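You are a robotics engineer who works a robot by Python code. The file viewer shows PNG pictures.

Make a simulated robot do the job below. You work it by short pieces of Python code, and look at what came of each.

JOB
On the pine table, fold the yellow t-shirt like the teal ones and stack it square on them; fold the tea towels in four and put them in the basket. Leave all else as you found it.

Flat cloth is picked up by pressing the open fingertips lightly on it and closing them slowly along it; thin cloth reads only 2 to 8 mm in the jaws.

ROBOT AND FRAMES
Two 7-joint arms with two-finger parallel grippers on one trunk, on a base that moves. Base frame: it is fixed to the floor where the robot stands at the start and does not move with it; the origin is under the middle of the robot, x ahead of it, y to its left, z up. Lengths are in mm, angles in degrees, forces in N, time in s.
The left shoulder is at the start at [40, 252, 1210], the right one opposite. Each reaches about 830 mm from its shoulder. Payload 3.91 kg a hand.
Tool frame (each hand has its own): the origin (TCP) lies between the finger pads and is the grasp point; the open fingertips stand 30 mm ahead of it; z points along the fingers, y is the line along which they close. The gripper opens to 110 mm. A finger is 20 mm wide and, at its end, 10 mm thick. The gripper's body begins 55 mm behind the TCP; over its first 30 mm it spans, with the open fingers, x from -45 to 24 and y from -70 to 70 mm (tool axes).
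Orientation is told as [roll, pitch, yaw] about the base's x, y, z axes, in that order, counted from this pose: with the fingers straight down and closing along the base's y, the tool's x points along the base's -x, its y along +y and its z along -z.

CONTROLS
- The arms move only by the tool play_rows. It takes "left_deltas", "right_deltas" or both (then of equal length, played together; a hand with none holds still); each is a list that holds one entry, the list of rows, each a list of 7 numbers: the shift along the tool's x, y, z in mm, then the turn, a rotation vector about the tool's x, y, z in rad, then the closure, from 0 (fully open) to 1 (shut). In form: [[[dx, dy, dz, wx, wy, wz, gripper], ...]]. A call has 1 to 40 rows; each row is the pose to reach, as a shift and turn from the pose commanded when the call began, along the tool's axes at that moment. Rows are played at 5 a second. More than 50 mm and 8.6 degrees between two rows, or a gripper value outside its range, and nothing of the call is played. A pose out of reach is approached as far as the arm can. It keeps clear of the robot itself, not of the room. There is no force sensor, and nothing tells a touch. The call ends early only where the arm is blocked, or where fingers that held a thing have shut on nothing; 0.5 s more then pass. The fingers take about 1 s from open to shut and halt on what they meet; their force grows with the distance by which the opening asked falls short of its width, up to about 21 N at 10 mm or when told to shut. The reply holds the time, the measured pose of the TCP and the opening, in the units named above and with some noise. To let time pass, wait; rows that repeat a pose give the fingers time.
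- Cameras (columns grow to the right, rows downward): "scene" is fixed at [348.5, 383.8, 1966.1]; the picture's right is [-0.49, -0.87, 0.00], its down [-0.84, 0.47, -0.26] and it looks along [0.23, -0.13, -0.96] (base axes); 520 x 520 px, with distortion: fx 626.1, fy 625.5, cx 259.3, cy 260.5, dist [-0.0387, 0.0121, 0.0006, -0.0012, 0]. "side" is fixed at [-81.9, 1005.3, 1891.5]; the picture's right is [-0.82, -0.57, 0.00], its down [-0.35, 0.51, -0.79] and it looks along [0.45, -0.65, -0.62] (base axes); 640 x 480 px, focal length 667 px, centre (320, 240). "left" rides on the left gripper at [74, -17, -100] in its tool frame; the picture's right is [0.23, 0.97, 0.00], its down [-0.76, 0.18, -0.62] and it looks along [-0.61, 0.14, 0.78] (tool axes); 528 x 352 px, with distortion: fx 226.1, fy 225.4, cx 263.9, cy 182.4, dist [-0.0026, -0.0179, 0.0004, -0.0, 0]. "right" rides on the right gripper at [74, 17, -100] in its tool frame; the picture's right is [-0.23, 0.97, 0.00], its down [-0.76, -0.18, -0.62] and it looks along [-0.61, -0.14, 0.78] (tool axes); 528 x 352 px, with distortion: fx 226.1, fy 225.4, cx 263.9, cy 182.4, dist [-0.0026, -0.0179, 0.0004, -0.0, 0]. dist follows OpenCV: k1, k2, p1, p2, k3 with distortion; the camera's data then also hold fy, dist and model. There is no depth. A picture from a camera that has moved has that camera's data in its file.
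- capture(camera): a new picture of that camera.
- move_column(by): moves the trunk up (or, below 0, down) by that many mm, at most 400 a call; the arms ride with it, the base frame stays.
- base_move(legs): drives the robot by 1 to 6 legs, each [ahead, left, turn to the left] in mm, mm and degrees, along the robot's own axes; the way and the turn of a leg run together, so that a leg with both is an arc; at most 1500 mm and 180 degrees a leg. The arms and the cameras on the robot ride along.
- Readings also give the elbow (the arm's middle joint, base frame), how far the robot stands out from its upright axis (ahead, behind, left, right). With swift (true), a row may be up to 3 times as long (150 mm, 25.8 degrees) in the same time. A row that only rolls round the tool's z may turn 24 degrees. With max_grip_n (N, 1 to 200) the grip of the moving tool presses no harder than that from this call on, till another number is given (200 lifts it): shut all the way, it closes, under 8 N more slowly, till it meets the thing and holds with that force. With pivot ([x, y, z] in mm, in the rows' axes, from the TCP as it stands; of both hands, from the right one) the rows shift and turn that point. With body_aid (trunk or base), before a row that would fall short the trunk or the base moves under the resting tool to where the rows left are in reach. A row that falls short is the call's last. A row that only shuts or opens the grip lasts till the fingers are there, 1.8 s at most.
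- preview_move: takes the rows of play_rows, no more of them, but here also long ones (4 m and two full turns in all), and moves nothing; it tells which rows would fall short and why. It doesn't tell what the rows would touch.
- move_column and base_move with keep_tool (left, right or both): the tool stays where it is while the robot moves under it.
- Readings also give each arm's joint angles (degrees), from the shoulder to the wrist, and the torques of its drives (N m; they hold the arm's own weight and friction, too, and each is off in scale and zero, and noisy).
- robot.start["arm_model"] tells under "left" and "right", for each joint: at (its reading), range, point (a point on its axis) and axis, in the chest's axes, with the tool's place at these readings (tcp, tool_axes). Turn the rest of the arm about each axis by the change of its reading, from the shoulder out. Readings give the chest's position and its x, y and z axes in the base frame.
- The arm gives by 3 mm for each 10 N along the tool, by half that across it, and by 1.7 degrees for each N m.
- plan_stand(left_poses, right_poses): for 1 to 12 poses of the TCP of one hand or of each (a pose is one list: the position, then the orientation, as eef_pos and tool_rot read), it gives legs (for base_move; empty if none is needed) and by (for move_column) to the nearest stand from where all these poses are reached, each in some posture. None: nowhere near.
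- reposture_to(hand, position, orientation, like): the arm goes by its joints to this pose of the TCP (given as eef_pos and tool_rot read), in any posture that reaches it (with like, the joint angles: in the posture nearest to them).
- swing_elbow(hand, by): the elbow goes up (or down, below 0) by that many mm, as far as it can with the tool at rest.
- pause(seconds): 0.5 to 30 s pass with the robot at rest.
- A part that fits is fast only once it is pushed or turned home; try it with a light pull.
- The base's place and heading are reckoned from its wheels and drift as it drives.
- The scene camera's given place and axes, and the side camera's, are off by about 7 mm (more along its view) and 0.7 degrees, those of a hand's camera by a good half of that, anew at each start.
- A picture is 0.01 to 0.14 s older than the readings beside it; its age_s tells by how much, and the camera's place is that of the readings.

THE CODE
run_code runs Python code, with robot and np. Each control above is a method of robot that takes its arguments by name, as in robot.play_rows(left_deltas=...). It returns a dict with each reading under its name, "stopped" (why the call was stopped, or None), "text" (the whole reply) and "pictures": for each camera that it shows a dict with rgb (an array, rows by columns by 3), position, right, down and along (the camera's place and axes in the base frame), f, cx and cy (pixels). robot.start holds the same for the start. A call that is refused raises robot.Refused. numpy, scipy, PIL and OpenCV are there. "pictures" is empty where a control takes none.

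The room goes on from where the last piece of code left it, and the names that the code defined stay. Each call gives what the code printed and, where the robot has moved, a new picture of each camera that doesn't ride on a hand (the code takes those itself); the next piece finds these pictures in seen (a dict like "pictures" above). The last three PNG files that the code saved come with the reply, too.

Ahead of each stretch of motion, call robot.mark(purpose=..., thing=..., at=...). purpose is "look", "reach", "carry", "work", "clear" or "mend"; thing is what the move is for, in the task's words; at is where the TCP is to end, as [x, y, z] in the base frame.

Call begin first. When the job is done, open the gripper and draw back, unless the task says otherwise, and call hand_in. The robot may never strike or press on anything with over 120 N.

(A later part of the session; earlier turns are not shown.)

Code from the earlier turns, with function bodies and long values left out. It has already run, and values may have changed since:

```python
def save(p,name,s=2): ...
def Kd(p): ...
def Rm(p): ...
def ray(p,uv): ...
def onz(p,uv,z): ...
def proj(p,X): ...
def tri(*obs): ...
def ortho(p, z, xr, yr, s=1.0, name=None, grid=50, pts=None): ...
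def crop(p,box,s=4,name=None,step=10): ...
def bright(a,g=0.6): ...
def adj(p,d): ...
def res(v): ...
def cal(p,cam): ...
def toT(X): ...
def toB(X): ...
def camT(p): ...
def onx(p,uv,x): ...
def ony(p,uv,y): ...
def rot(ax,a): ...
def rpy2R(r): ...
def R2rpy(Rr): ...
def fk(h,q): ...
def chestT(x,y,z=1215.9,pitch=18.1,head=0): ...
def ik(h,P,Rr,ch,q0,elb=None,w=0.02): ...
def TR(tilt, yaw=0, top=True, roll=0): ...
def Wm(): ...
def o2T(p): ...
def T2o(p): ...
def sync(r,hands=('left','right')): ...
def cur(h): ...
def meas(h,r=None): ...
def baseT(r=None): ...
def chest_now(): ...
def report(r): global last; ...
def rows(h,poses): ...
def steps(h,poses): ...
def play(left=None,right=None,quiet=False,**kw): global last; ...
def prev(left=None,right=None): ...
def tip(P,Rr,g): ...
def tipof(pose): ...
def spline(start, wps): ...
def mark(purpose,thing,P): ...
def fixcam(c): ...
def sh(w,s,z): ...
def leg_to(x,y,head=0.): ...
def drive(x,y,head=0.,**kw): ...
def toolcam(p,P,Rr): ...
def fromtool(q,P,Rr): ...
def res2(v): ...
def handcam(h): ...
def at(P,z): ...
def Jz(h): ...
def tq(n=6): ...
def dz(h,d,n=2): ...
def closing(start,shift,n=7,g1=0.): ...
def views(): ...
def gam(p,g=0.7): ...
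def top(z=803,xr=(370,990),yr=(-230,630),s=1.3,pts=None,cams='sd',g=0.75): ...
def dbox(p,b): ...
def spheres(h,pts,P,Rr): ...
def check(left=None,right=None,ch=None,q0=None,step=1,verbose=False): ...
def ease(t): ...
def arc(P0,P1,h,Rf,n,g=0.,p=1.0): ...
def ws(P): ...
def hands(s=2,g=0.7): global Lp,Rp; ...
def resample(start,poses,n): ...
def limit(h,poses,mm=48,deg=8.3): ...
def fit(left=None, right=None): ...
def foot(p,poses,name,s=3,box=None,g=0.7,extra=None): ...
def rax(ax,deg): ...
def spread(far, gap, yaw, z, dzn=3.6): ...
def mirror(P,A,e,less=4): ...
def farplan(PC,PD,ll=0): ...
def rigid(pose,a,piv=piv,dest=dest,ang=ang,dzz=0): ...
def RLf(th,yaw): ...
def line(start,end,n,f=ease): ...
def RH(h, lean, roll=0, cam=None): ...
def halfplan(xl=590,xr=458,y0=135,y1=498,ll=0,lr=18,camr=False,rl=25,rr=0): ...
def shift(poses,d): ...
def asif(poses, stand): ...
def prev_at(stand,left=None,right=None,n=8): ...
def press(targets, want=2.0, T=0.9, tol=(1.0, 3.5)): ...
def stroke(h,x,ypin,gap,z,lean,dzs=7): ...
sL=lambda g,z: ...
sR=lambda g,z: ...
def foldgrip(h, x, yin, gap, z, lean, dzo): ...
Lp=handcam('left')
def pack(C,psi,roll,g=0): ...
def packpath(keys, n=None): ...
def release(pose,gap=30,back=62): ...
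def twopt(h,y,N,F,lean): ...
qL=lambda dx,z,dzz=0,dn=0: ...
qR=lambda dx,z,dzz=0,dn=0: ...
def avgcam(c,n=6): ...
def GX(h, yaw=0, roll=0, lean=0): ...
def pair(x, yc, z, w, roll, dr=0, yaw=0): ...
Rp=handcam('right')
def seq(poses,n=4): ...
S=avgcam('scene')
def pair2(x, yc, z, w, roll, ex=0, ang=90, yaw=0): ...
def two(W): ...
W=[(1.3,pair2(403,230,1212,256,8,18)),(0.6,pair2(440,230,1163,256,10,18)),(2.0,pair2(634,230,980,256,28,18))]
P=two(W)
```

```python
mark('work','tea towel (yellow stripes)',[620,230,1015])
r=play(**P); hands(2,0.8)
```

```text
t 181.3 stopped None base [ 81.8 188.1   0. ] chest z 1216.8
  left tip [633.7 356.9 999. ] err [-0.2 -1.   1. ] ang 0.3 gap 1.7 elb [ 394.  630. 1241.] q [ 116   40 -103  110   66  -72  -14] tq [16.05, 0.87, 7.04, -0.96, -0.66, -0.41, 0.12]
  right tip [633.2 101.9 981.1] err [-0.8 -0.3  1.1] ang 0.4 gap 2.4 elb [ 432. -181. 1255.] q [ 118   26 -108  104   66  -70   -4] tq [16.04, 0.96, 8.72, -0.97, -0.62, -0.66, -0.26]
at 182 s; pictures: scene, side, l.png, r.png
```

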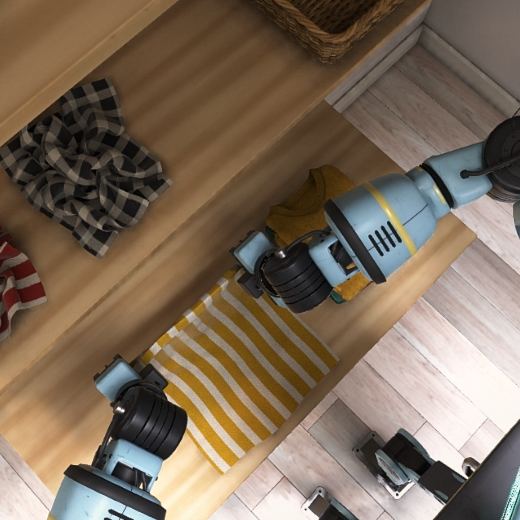

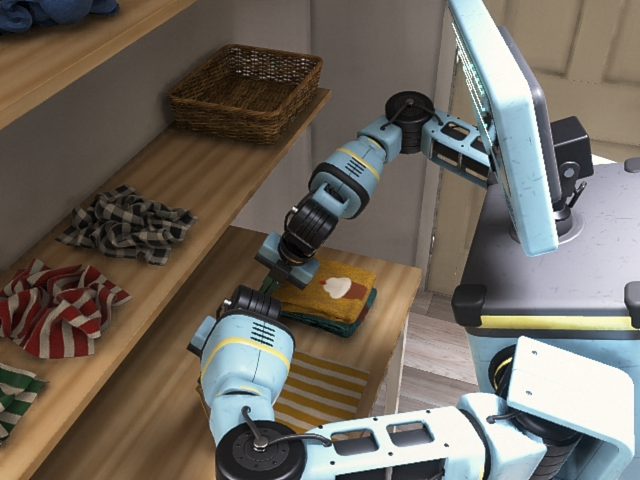

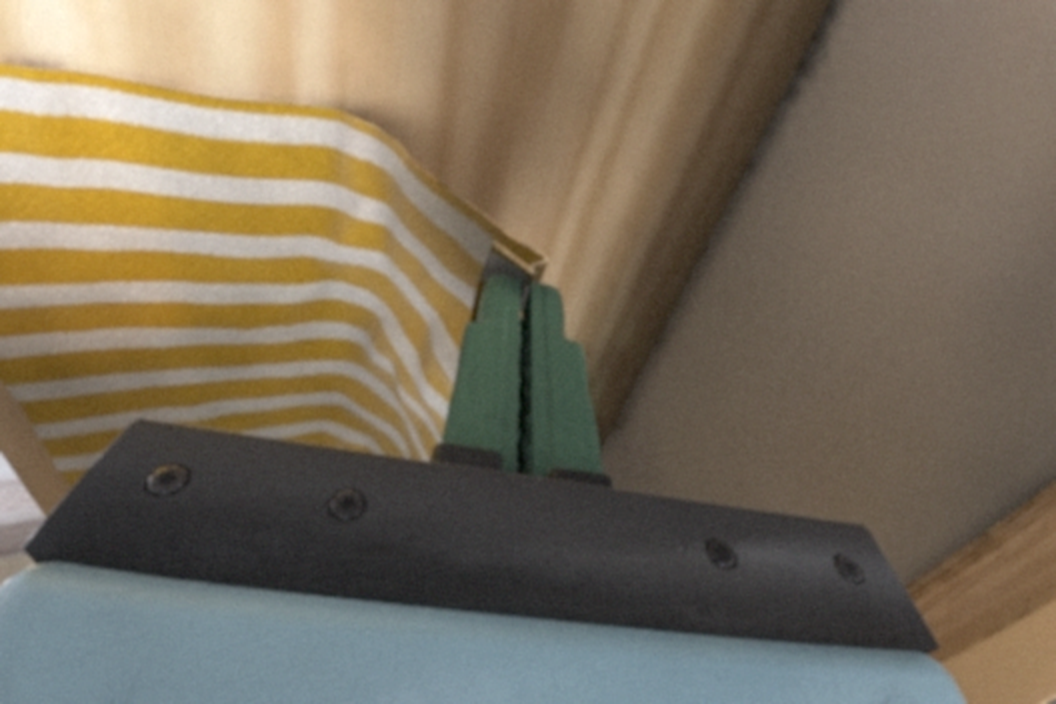

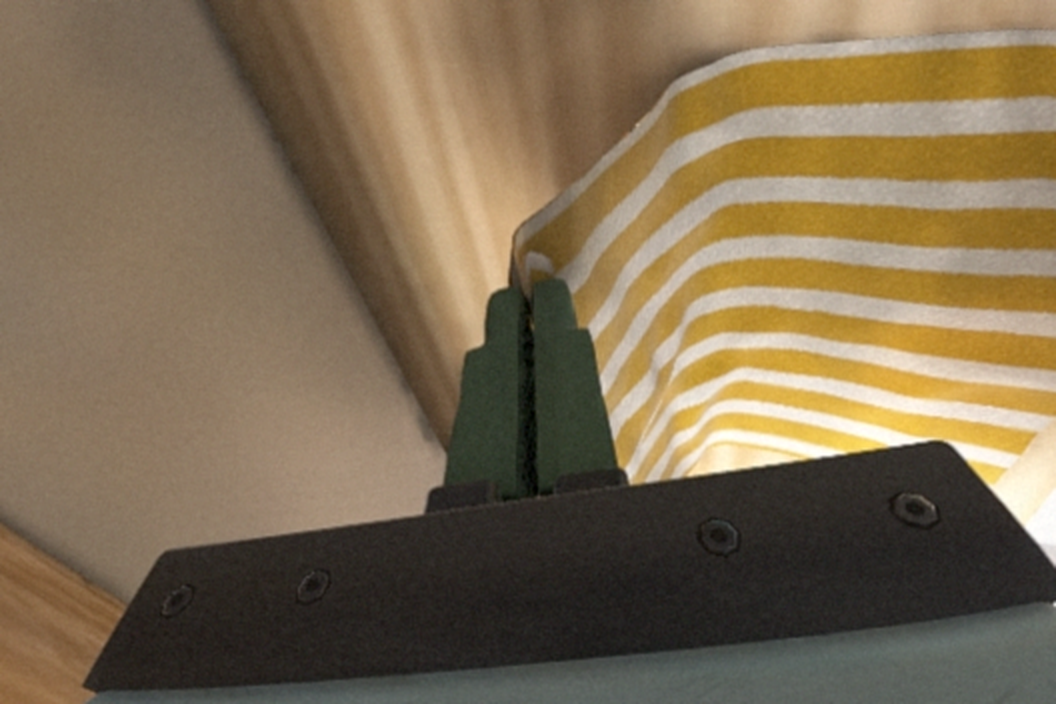

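```python
S=avgcam('scene')
ortho(gam(S,0.9),802,(370,700),(40,420),3,'o.png',grid=20)
ortho(gam(Lp,0.9),802,(370,700),(40,420),3,'l.png',grid=20)
ortho(gam(Rp,0.9),802,(370,700),(40,420),3,'r.png',grid=20)
```

```text
at 182 s; pictures: o.png, l.png, r.png
```

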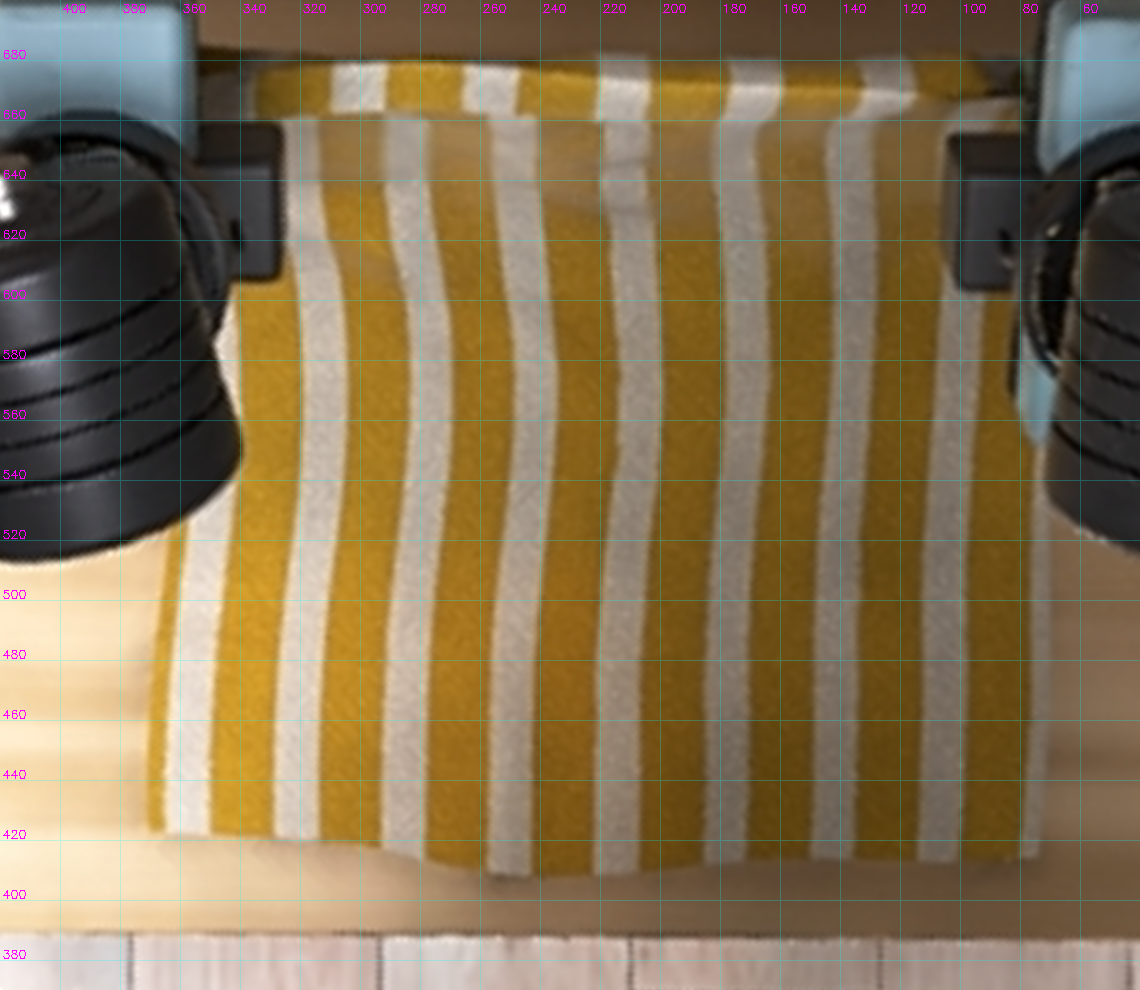

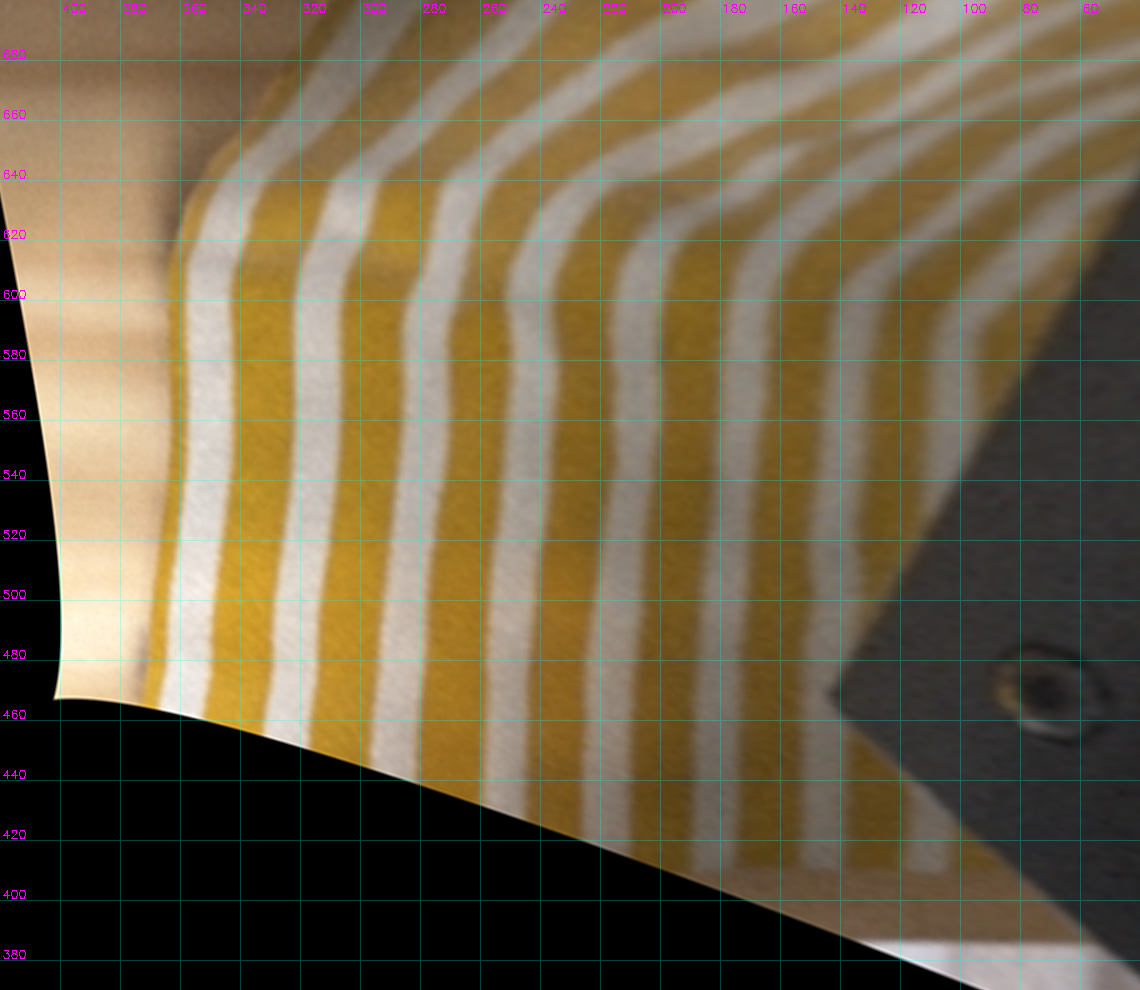

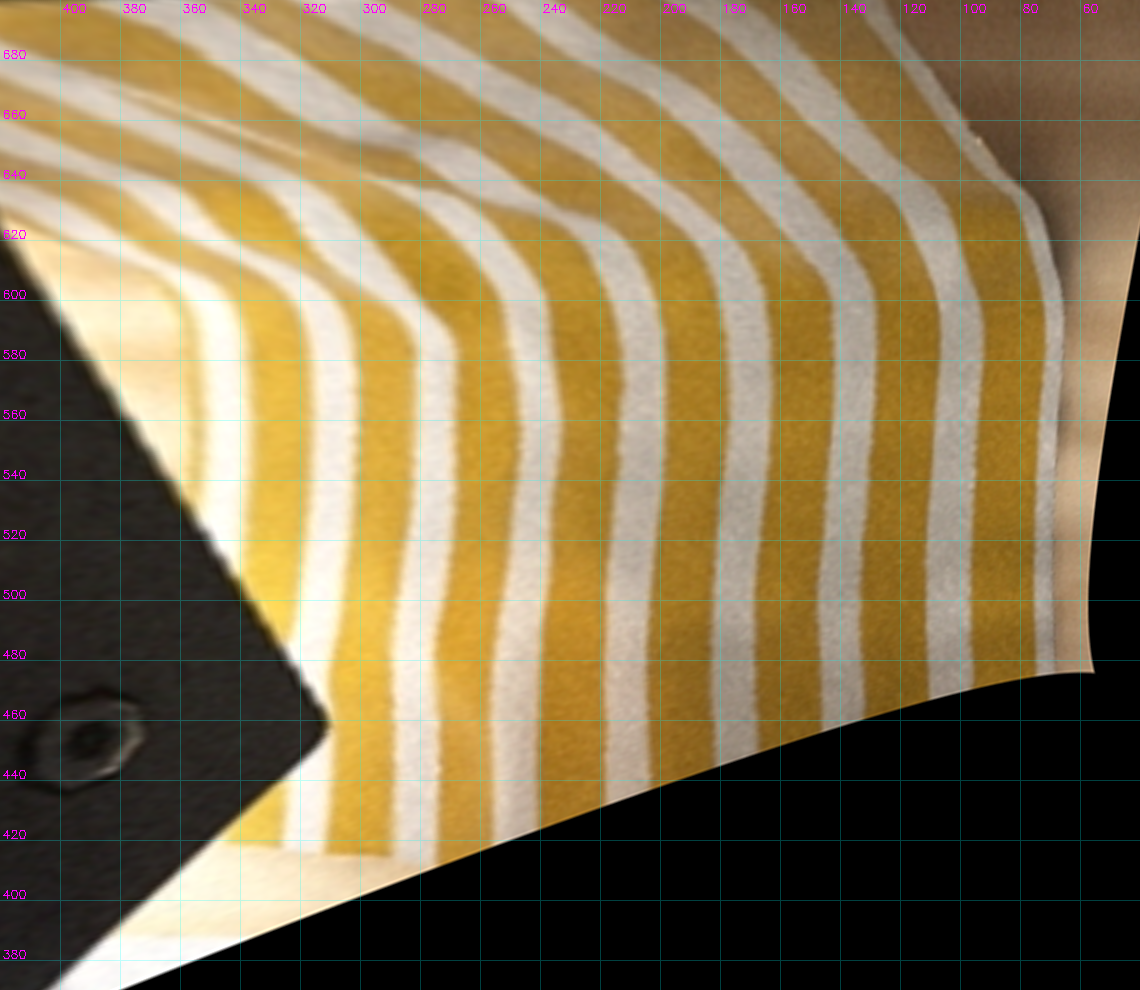

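```python
def LR(l,r,roll,yaw=0): return tip(l,GX('left',yaw,roll),0),tip(r,GX('right',yaw,roll),0)
W=[(1.0,LR((543,354,914),(545,97,903),15,-1)),(1.0,LR((466,352,832),(468,93,830),3,-2))]
P=two(W); mark('work','tea towel (yellow stripes)',[449,222,833])
r=play(**P); hands(2,0.9)
```

```text
t 184.2 stopped None base [ 81.7 188.1   0. ] chest z 1216.3
  left tip [465.7 350.2 833. ] err [-0.2 -1.6  1. ] ang 0.4 gap 1.7 elb [ 392.  632. 1167.] q [ 101   40 -112  118   69  -69   -8] tq [13.79, 2.48, 4.87, 1.42, -0.21, -0.8, 0.13]
  right tip [467.   93.8 830.2] err [-1.   0.7  0.2] ang 0.3 gap 2.4 elb [ 430. -188. 1174.] q [ 104   27 -114  114   72  -68    4] tq [14.35, 1.74, 7.47, 1.44, 0.08, -1.17, -0.32]
at 184 s; pictures: scene, side, l.png, r.png
```

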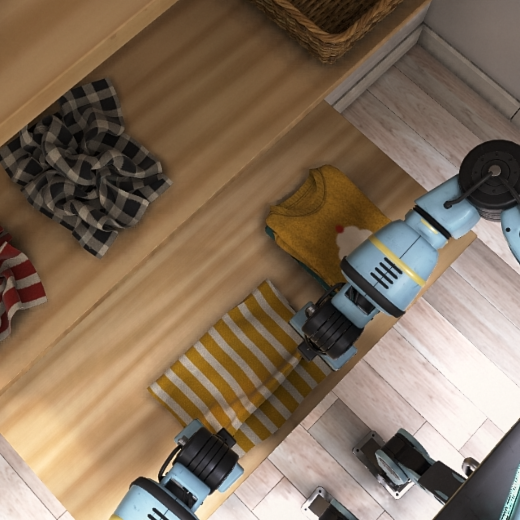

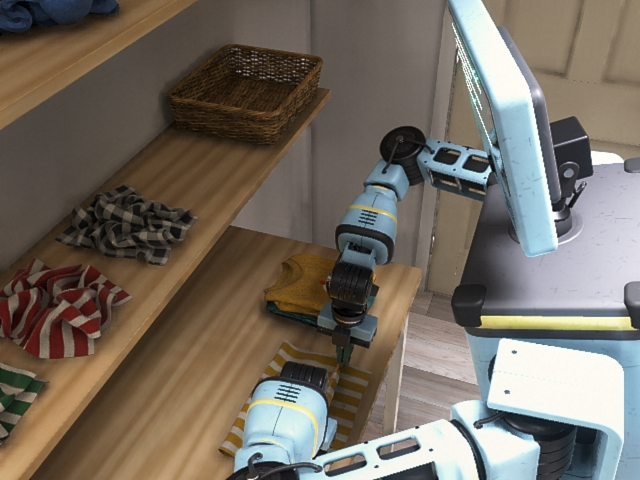

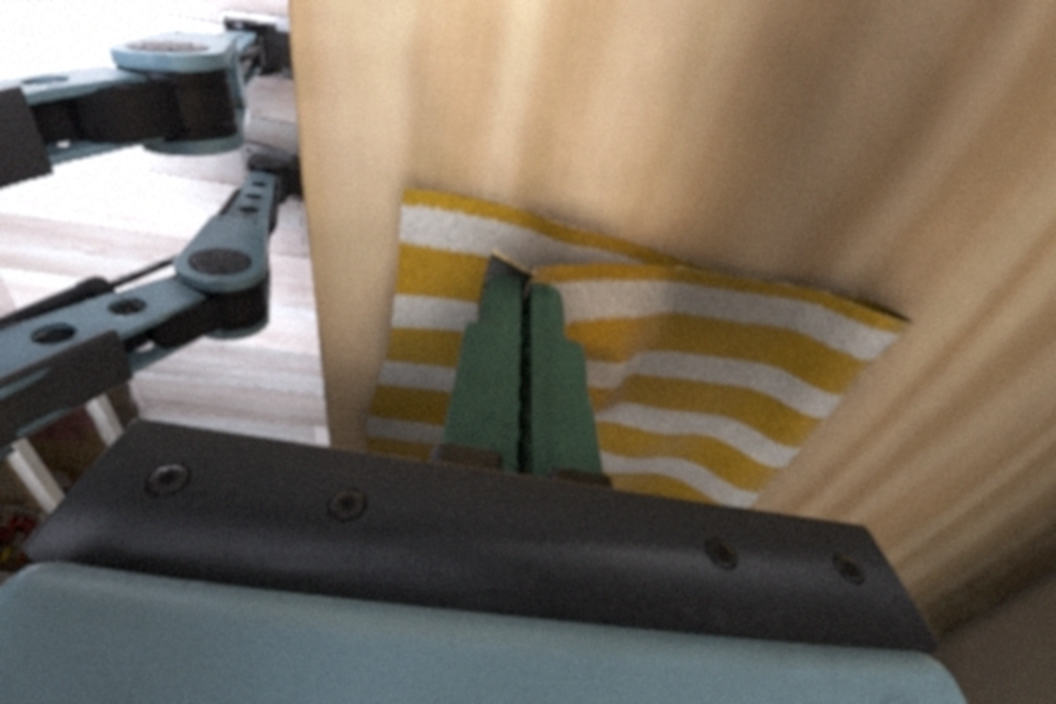

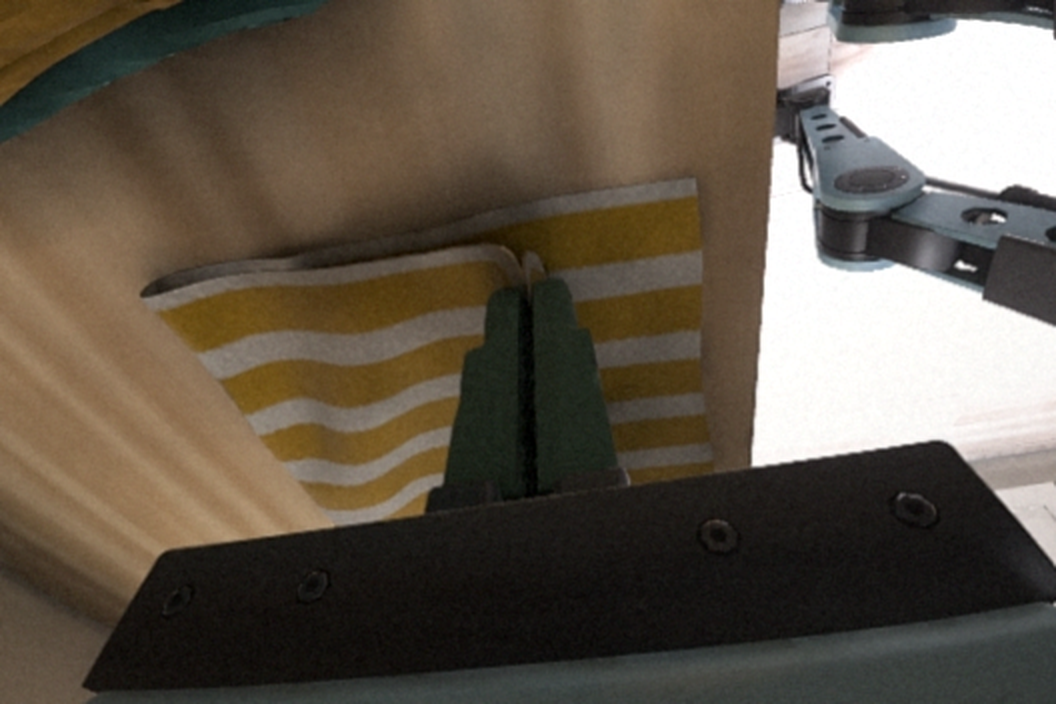

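```python
for nm,p,uv,z in [('L corner',Lp,(405,188),802),('L fold',Lp,(910,321),805),('R corner',Rp,(695,177),802),('R fold',Rp,(140,294),805),('L top corner',Lp,(492,253),832),('L top edge',Lp,(600,266),822),('R top edge',Rp,(480,244),827)]:
    print(nm,onz(p,np.array(uv)/2-0.25,z).round(1))
S=avgcam('scene'); ortho(gam(S,0.9),803,(370,700),(40,420),3,'o.png',grid=20)
crop(gam(Lp,0.8),(220,100,320,180),8,'l.png'); crop(gam(Rp,0.7),(220,100,320,180),8,'r.png')
```

```text
L corner [422.7 371.6 802. ]
L fold [640.6 353.5 805. ]
R corner [409.3  73.8 802. ]
R fold [622.4  65.1 805. ]
L top corner [453.9 367.  832. ]
L top edge [491.4 363.6 822. ]
R top edge [477.2  69.2 827. ]
at 184 s; pictures: o.png, l.png, r.png
```

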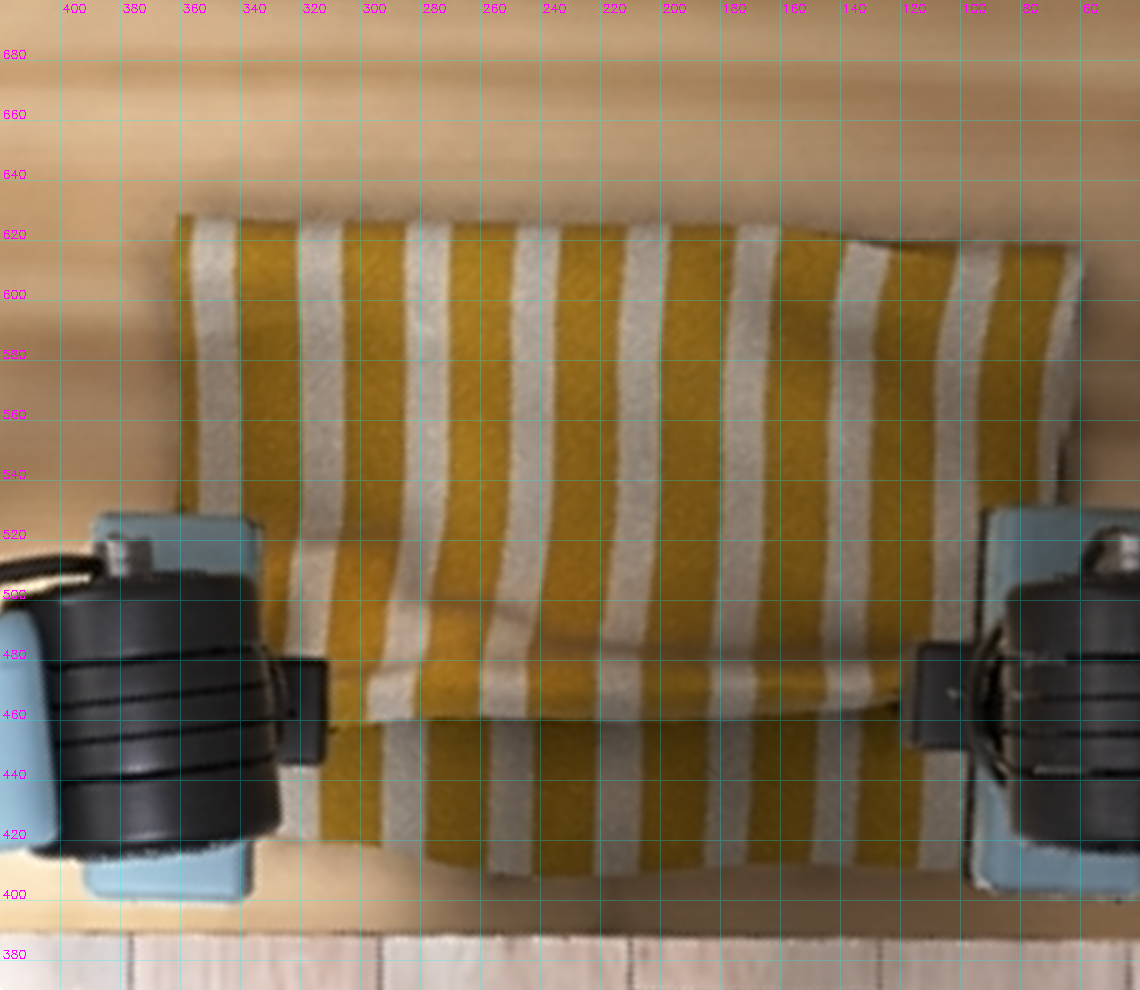

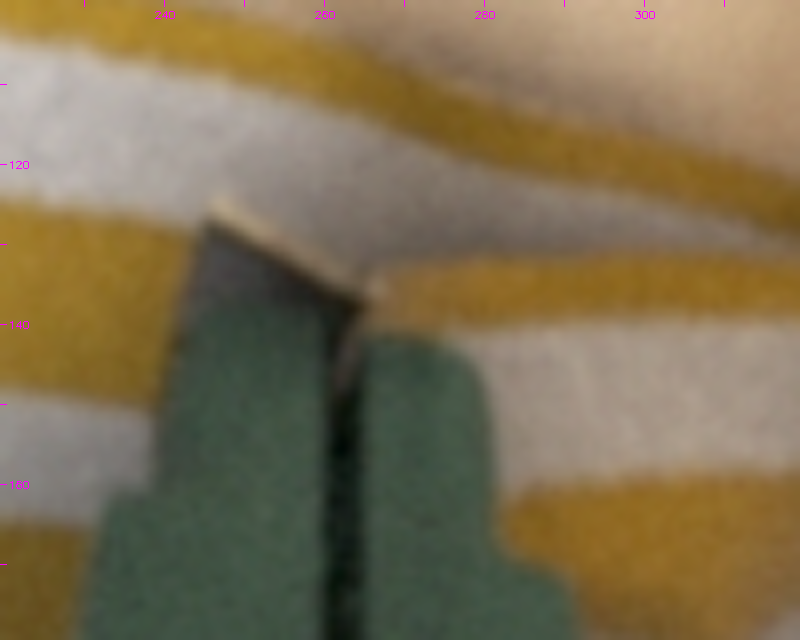

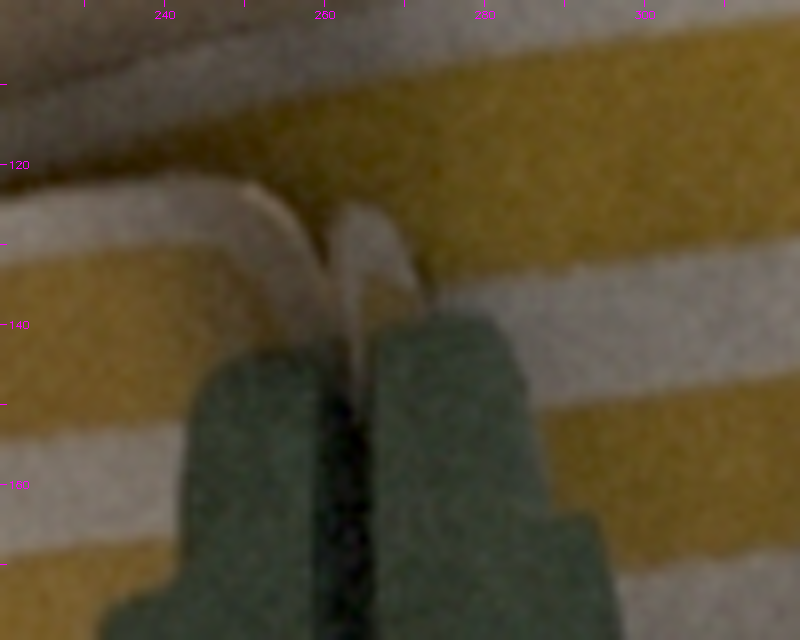

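```python
E=LR((448,354,803),(443,96,802),0,-2)
P=two([(0.8,E)])
def opening(pose,d,gap=30,n=4,dzz=0):
    # open with one finger at rest; d: unit direction in which the other finger goes
    P,Rr,g=pose; return [(P+np.array(d,float)*(gap*a-2)/2+[0,0,dzz*a],Rr,gap*a) for a in np.linspace(0,1,n+1)[1:]]
d=rot('z',-2)@np.array([-1,0,0.])
P={'left':P['left']+opening(E[0],d,30),'right':P['right']+opening(E[1],d,32)}
r=play(**P); hands(2,0.9)
```

```text
t 186.3 stopped None base [ 81.8 188.1   0. ] chest z 1216.3
  left tip [433.7 354.  803.1] err [-0.3 -0.5  0.1] ang 0.3 gap 30.6 elb [ 388.  632. 1147.] q [  97   40 -114  120   66  -68   -6] tq [13.66, 1.0, 5.8, 2.25, 0.1, 0.0, 0.08]
  right tip [428.   96.2 802.1] err [ 0.  -0.3  0.1] ang 0.1 gap 32.0 elb [ 429. -185. 1151.] q [  99   26 -116  116   69  -67    8] tq [13.6, -0.22, 8.18, 2.78, 0.09, -0.17, -0.35]
at 186 s; pictures: scene, side, l.png, r.png
```

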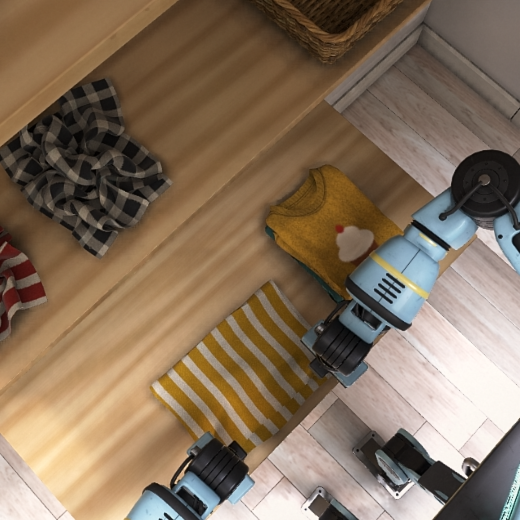

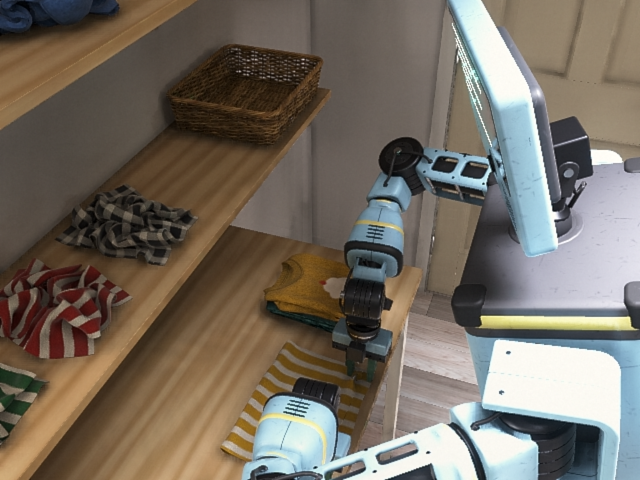

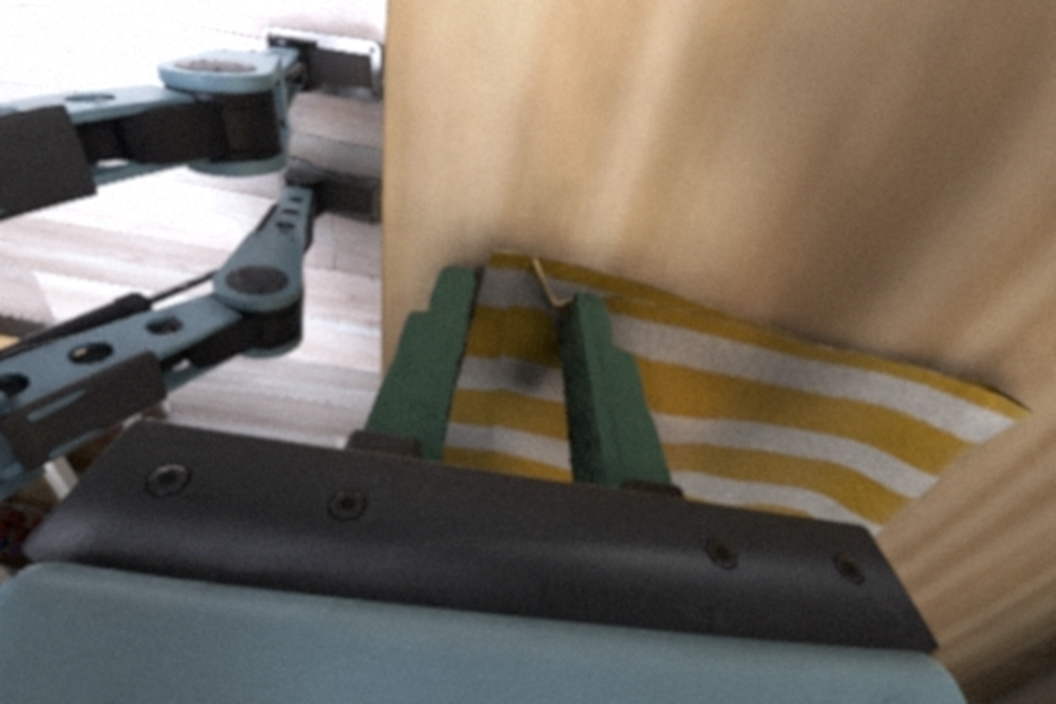

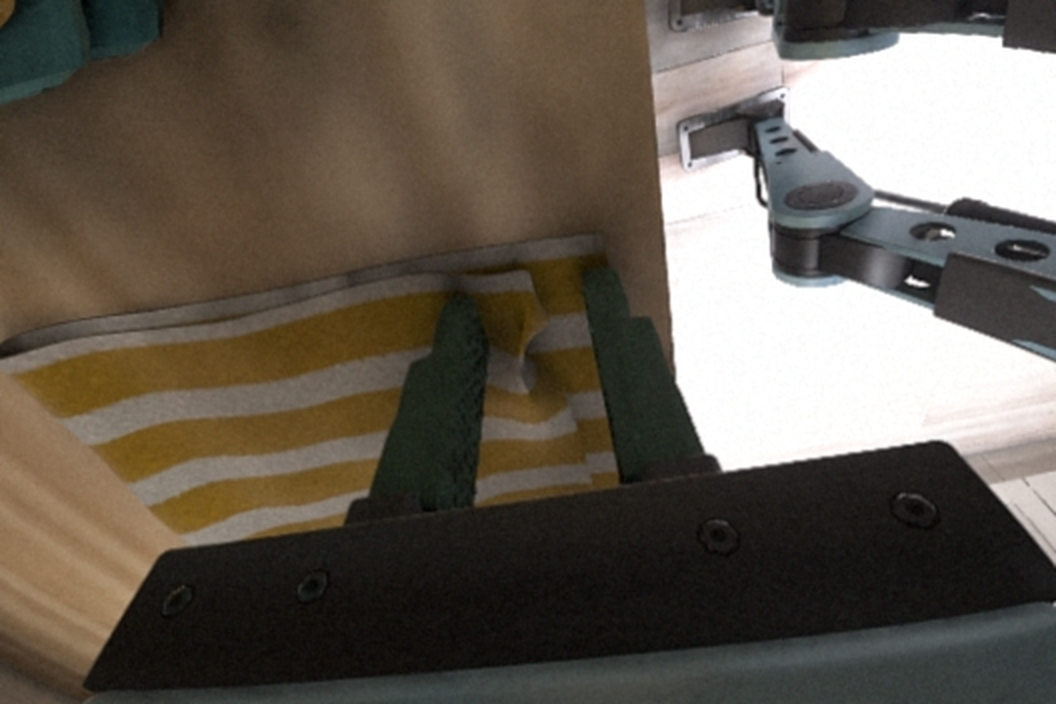

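```python
crop(gam(Lp,0.75),(200,105,340,225),7,'l.png'); crop(gam(Rp,0.65),(195,105,335,250),7,'r.png')
S=avgcam('scene'); ortho(gam(S,0.9),803,(370,700),(40,420),3,'o.png',grid=20)
```

```text
at 186 s; pictures: l.png, r.png, o.png
```

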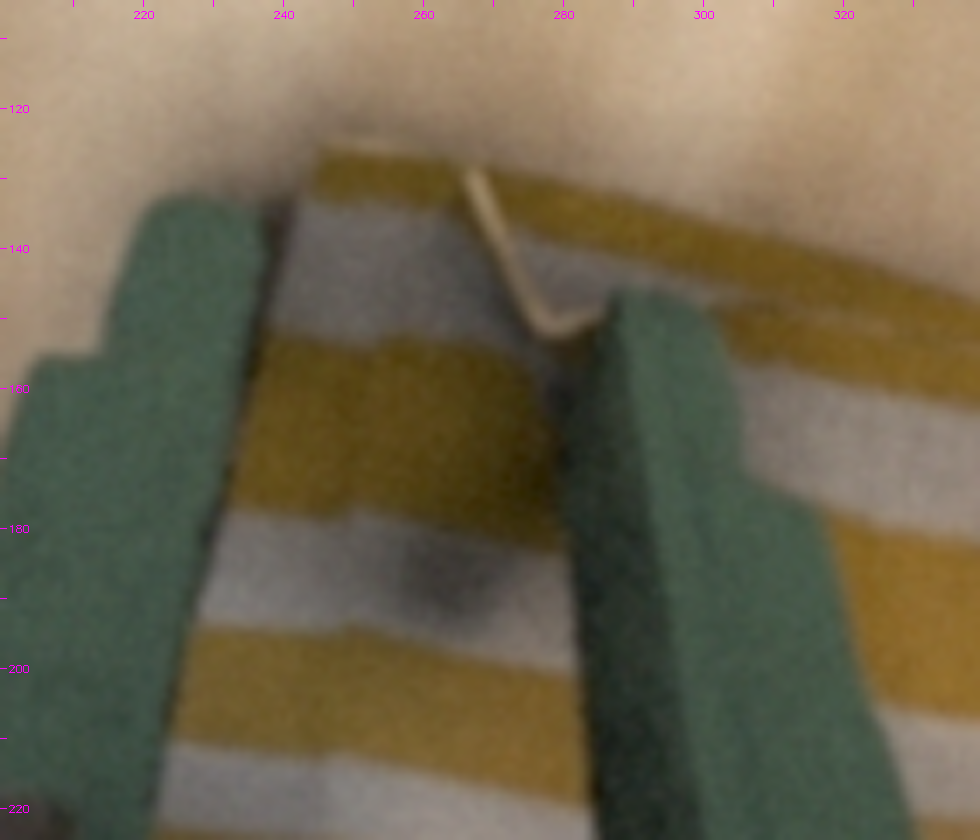

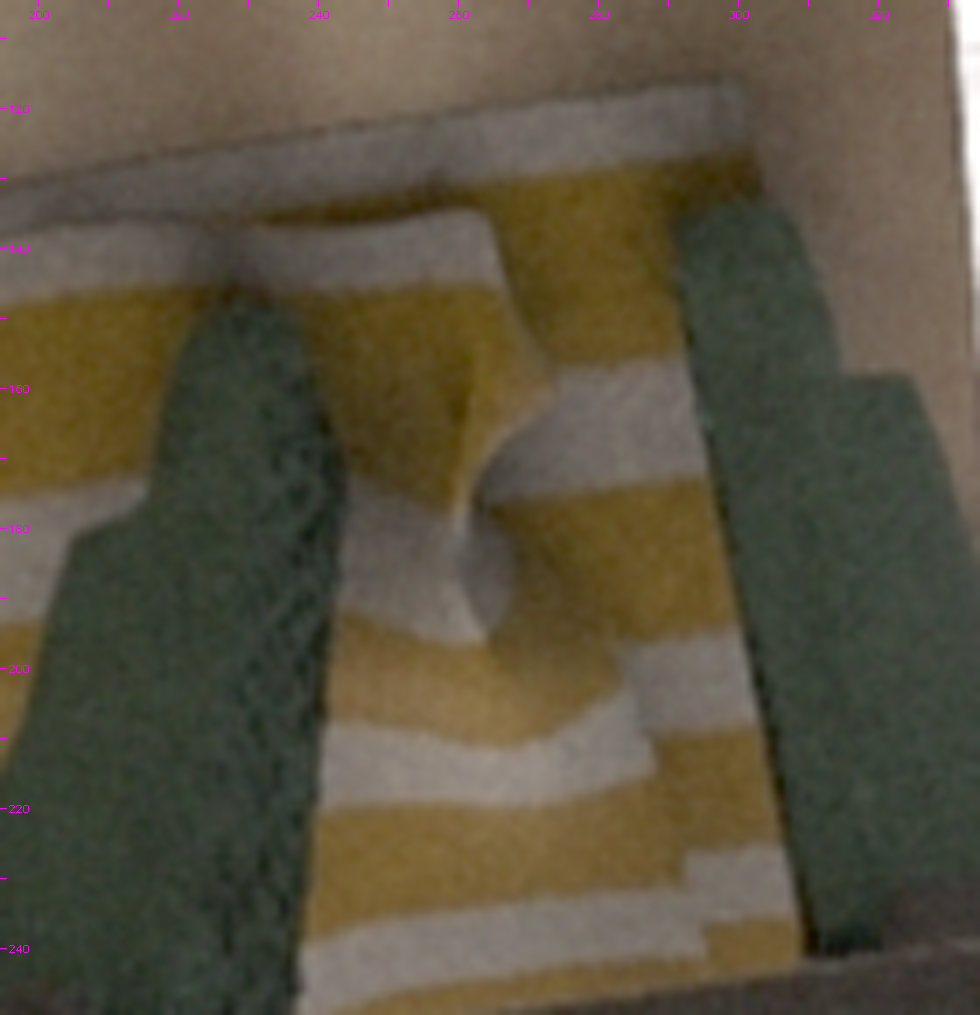

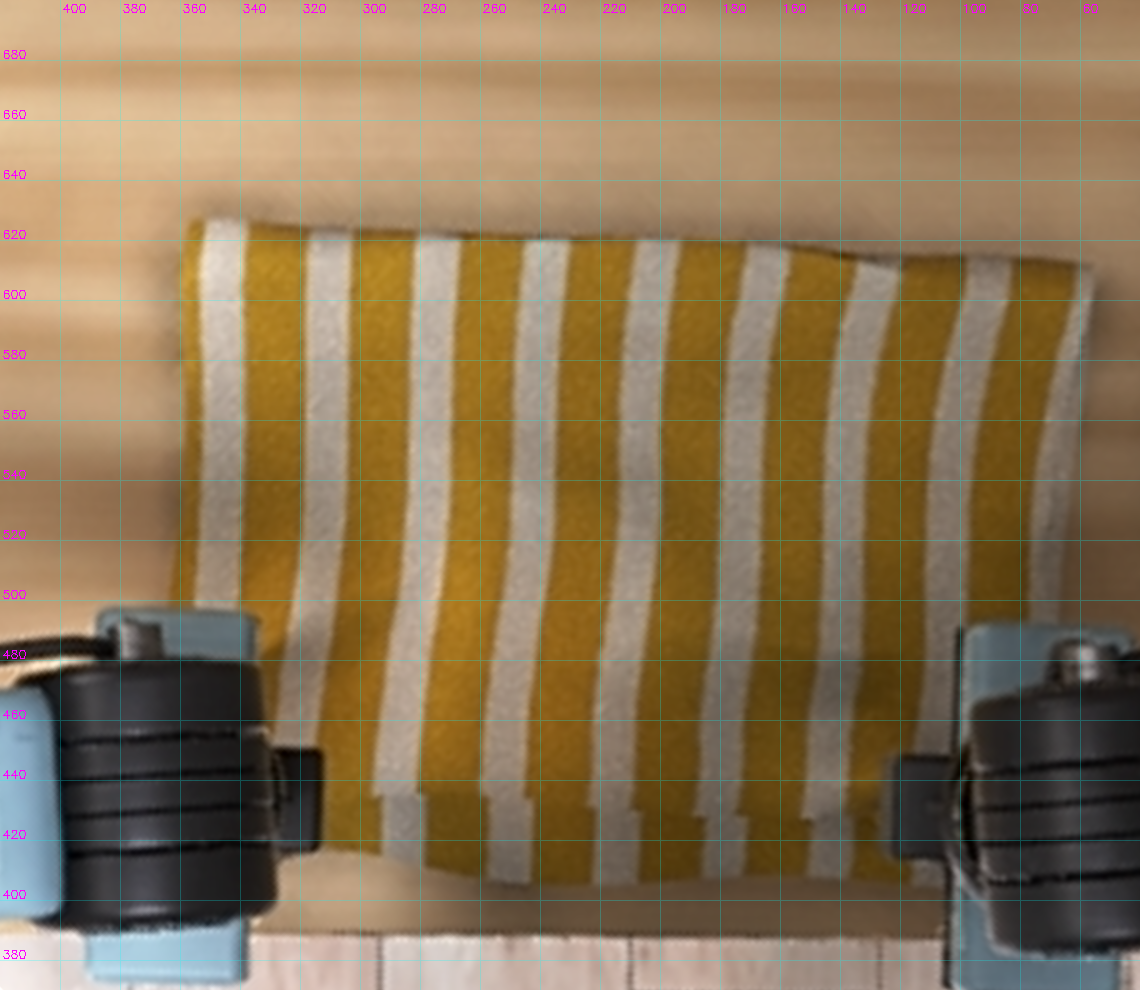

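```python
def FN(far,near,gap,roll=0,yaw=0,lf=5,ln=17):
    Rz=rot('z',yaw); g=gap if np.ndim(gap) else (gap,gap)
    return tip(far,Rz@RH('left',lf,roll,True),g[0]),tip(near,Rz@RH('right',ln,roll,False),g[1])
L0,R0_=cur('left'),cur('right')
E=FN((607,340,828),(450,346,828),(34,38),0,-3)
pl=spline(L0,[(0.4,tip(tipof(L0)+[-2,0,22],L0[1],31)),(1.0,tip((540,352,862),GX('left',-45),33)),(1.2,E[0])])
pr=spline(R0_,[(0.4,tip(tipof(R0_)+[-2,0,22],R0_[1],32)),(1.0,tip((432,200,862),rot('y',-6)@GX('right',-45),35)),(1.2,E[1])])
P=fit(pl,pr); o=check(**P); prev(**P)
```

```text
left ikerr 0.0 {'shelf': (84, 'wrist', 17), 'upper': (410, 'fore', 12), 'wall': (276, 'cam', 17), 'table': (86, 'body', 0), 'basket': (457, 'wrist', 16)} qmin [  98.   28. -114.   88.   67.  -70. -120.] qmax [ 106.   41. -110.  122.   84.  -63.   -6.]
right ikerr 0.0 {'shelf': (189, 'fore', 9), 'upper': (415, 'fore', 6), 'wall': (471, 'body', 0), 'table': (85, 'body', 0), 'basket': (194, 'fore', 8)} qmin [  88.  -14. -116.   83.   55.  -85.    8.] qmax [ 102.   27. -103.  119.   72.  -68.  106.]
arm-arm (57, 'fore', 'wrist', 17)
left rows 18 max step [21.9  8.2]
right rows 18 max step [24.1  8.3]
every row is in reach
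at 186 s; pictures: scene, side
```

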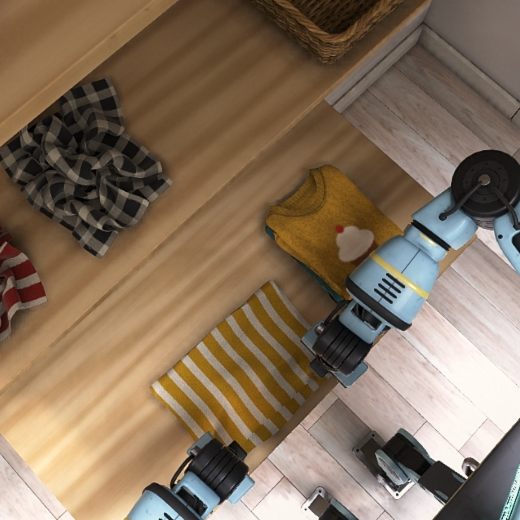

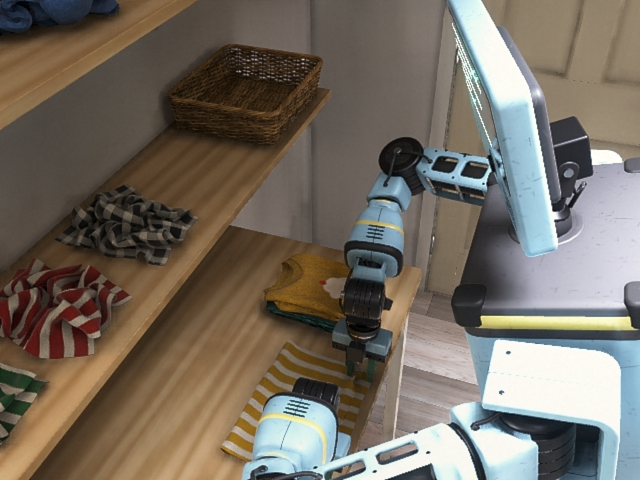

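```python
mark('reach','tea towel (yellow stripes)',[525,343,835])
r=play(**P); hands(2,0.9)
S=avgcam('scene'); ortho(gam(S,0.9),803,(370,700),(40,420),3,'o.png',grid=20)
```

```text
t 190.3 stopped None base [ 81.8 188.1   0. ] chest z 1216.9
  left tip [607.2 339.6 828.1] err [ 0.2 -0.3  0.1] ang 0.2 gap 33.7 elb [ 427.  571. 1176.] q [ 104   28 -112   88   82  -63 -120] tq [17.79, 0.0, 6.64, 0.1, -0.04, 0.11, 0.15]
  right tip [450.6 345.2 828.5] err [ 0.6 -0.9  0.5] ang 0.2 gap 38.1 elb [ 418.   47. 1100.] q [  88  -14 -103   83   56  -85  106] tq [12.4, -3.65, 8.74, 3.22, -0.32, -0.13, -0.34]
at 190 s; pictures: scene, side, l.png, r.png, o.png
```

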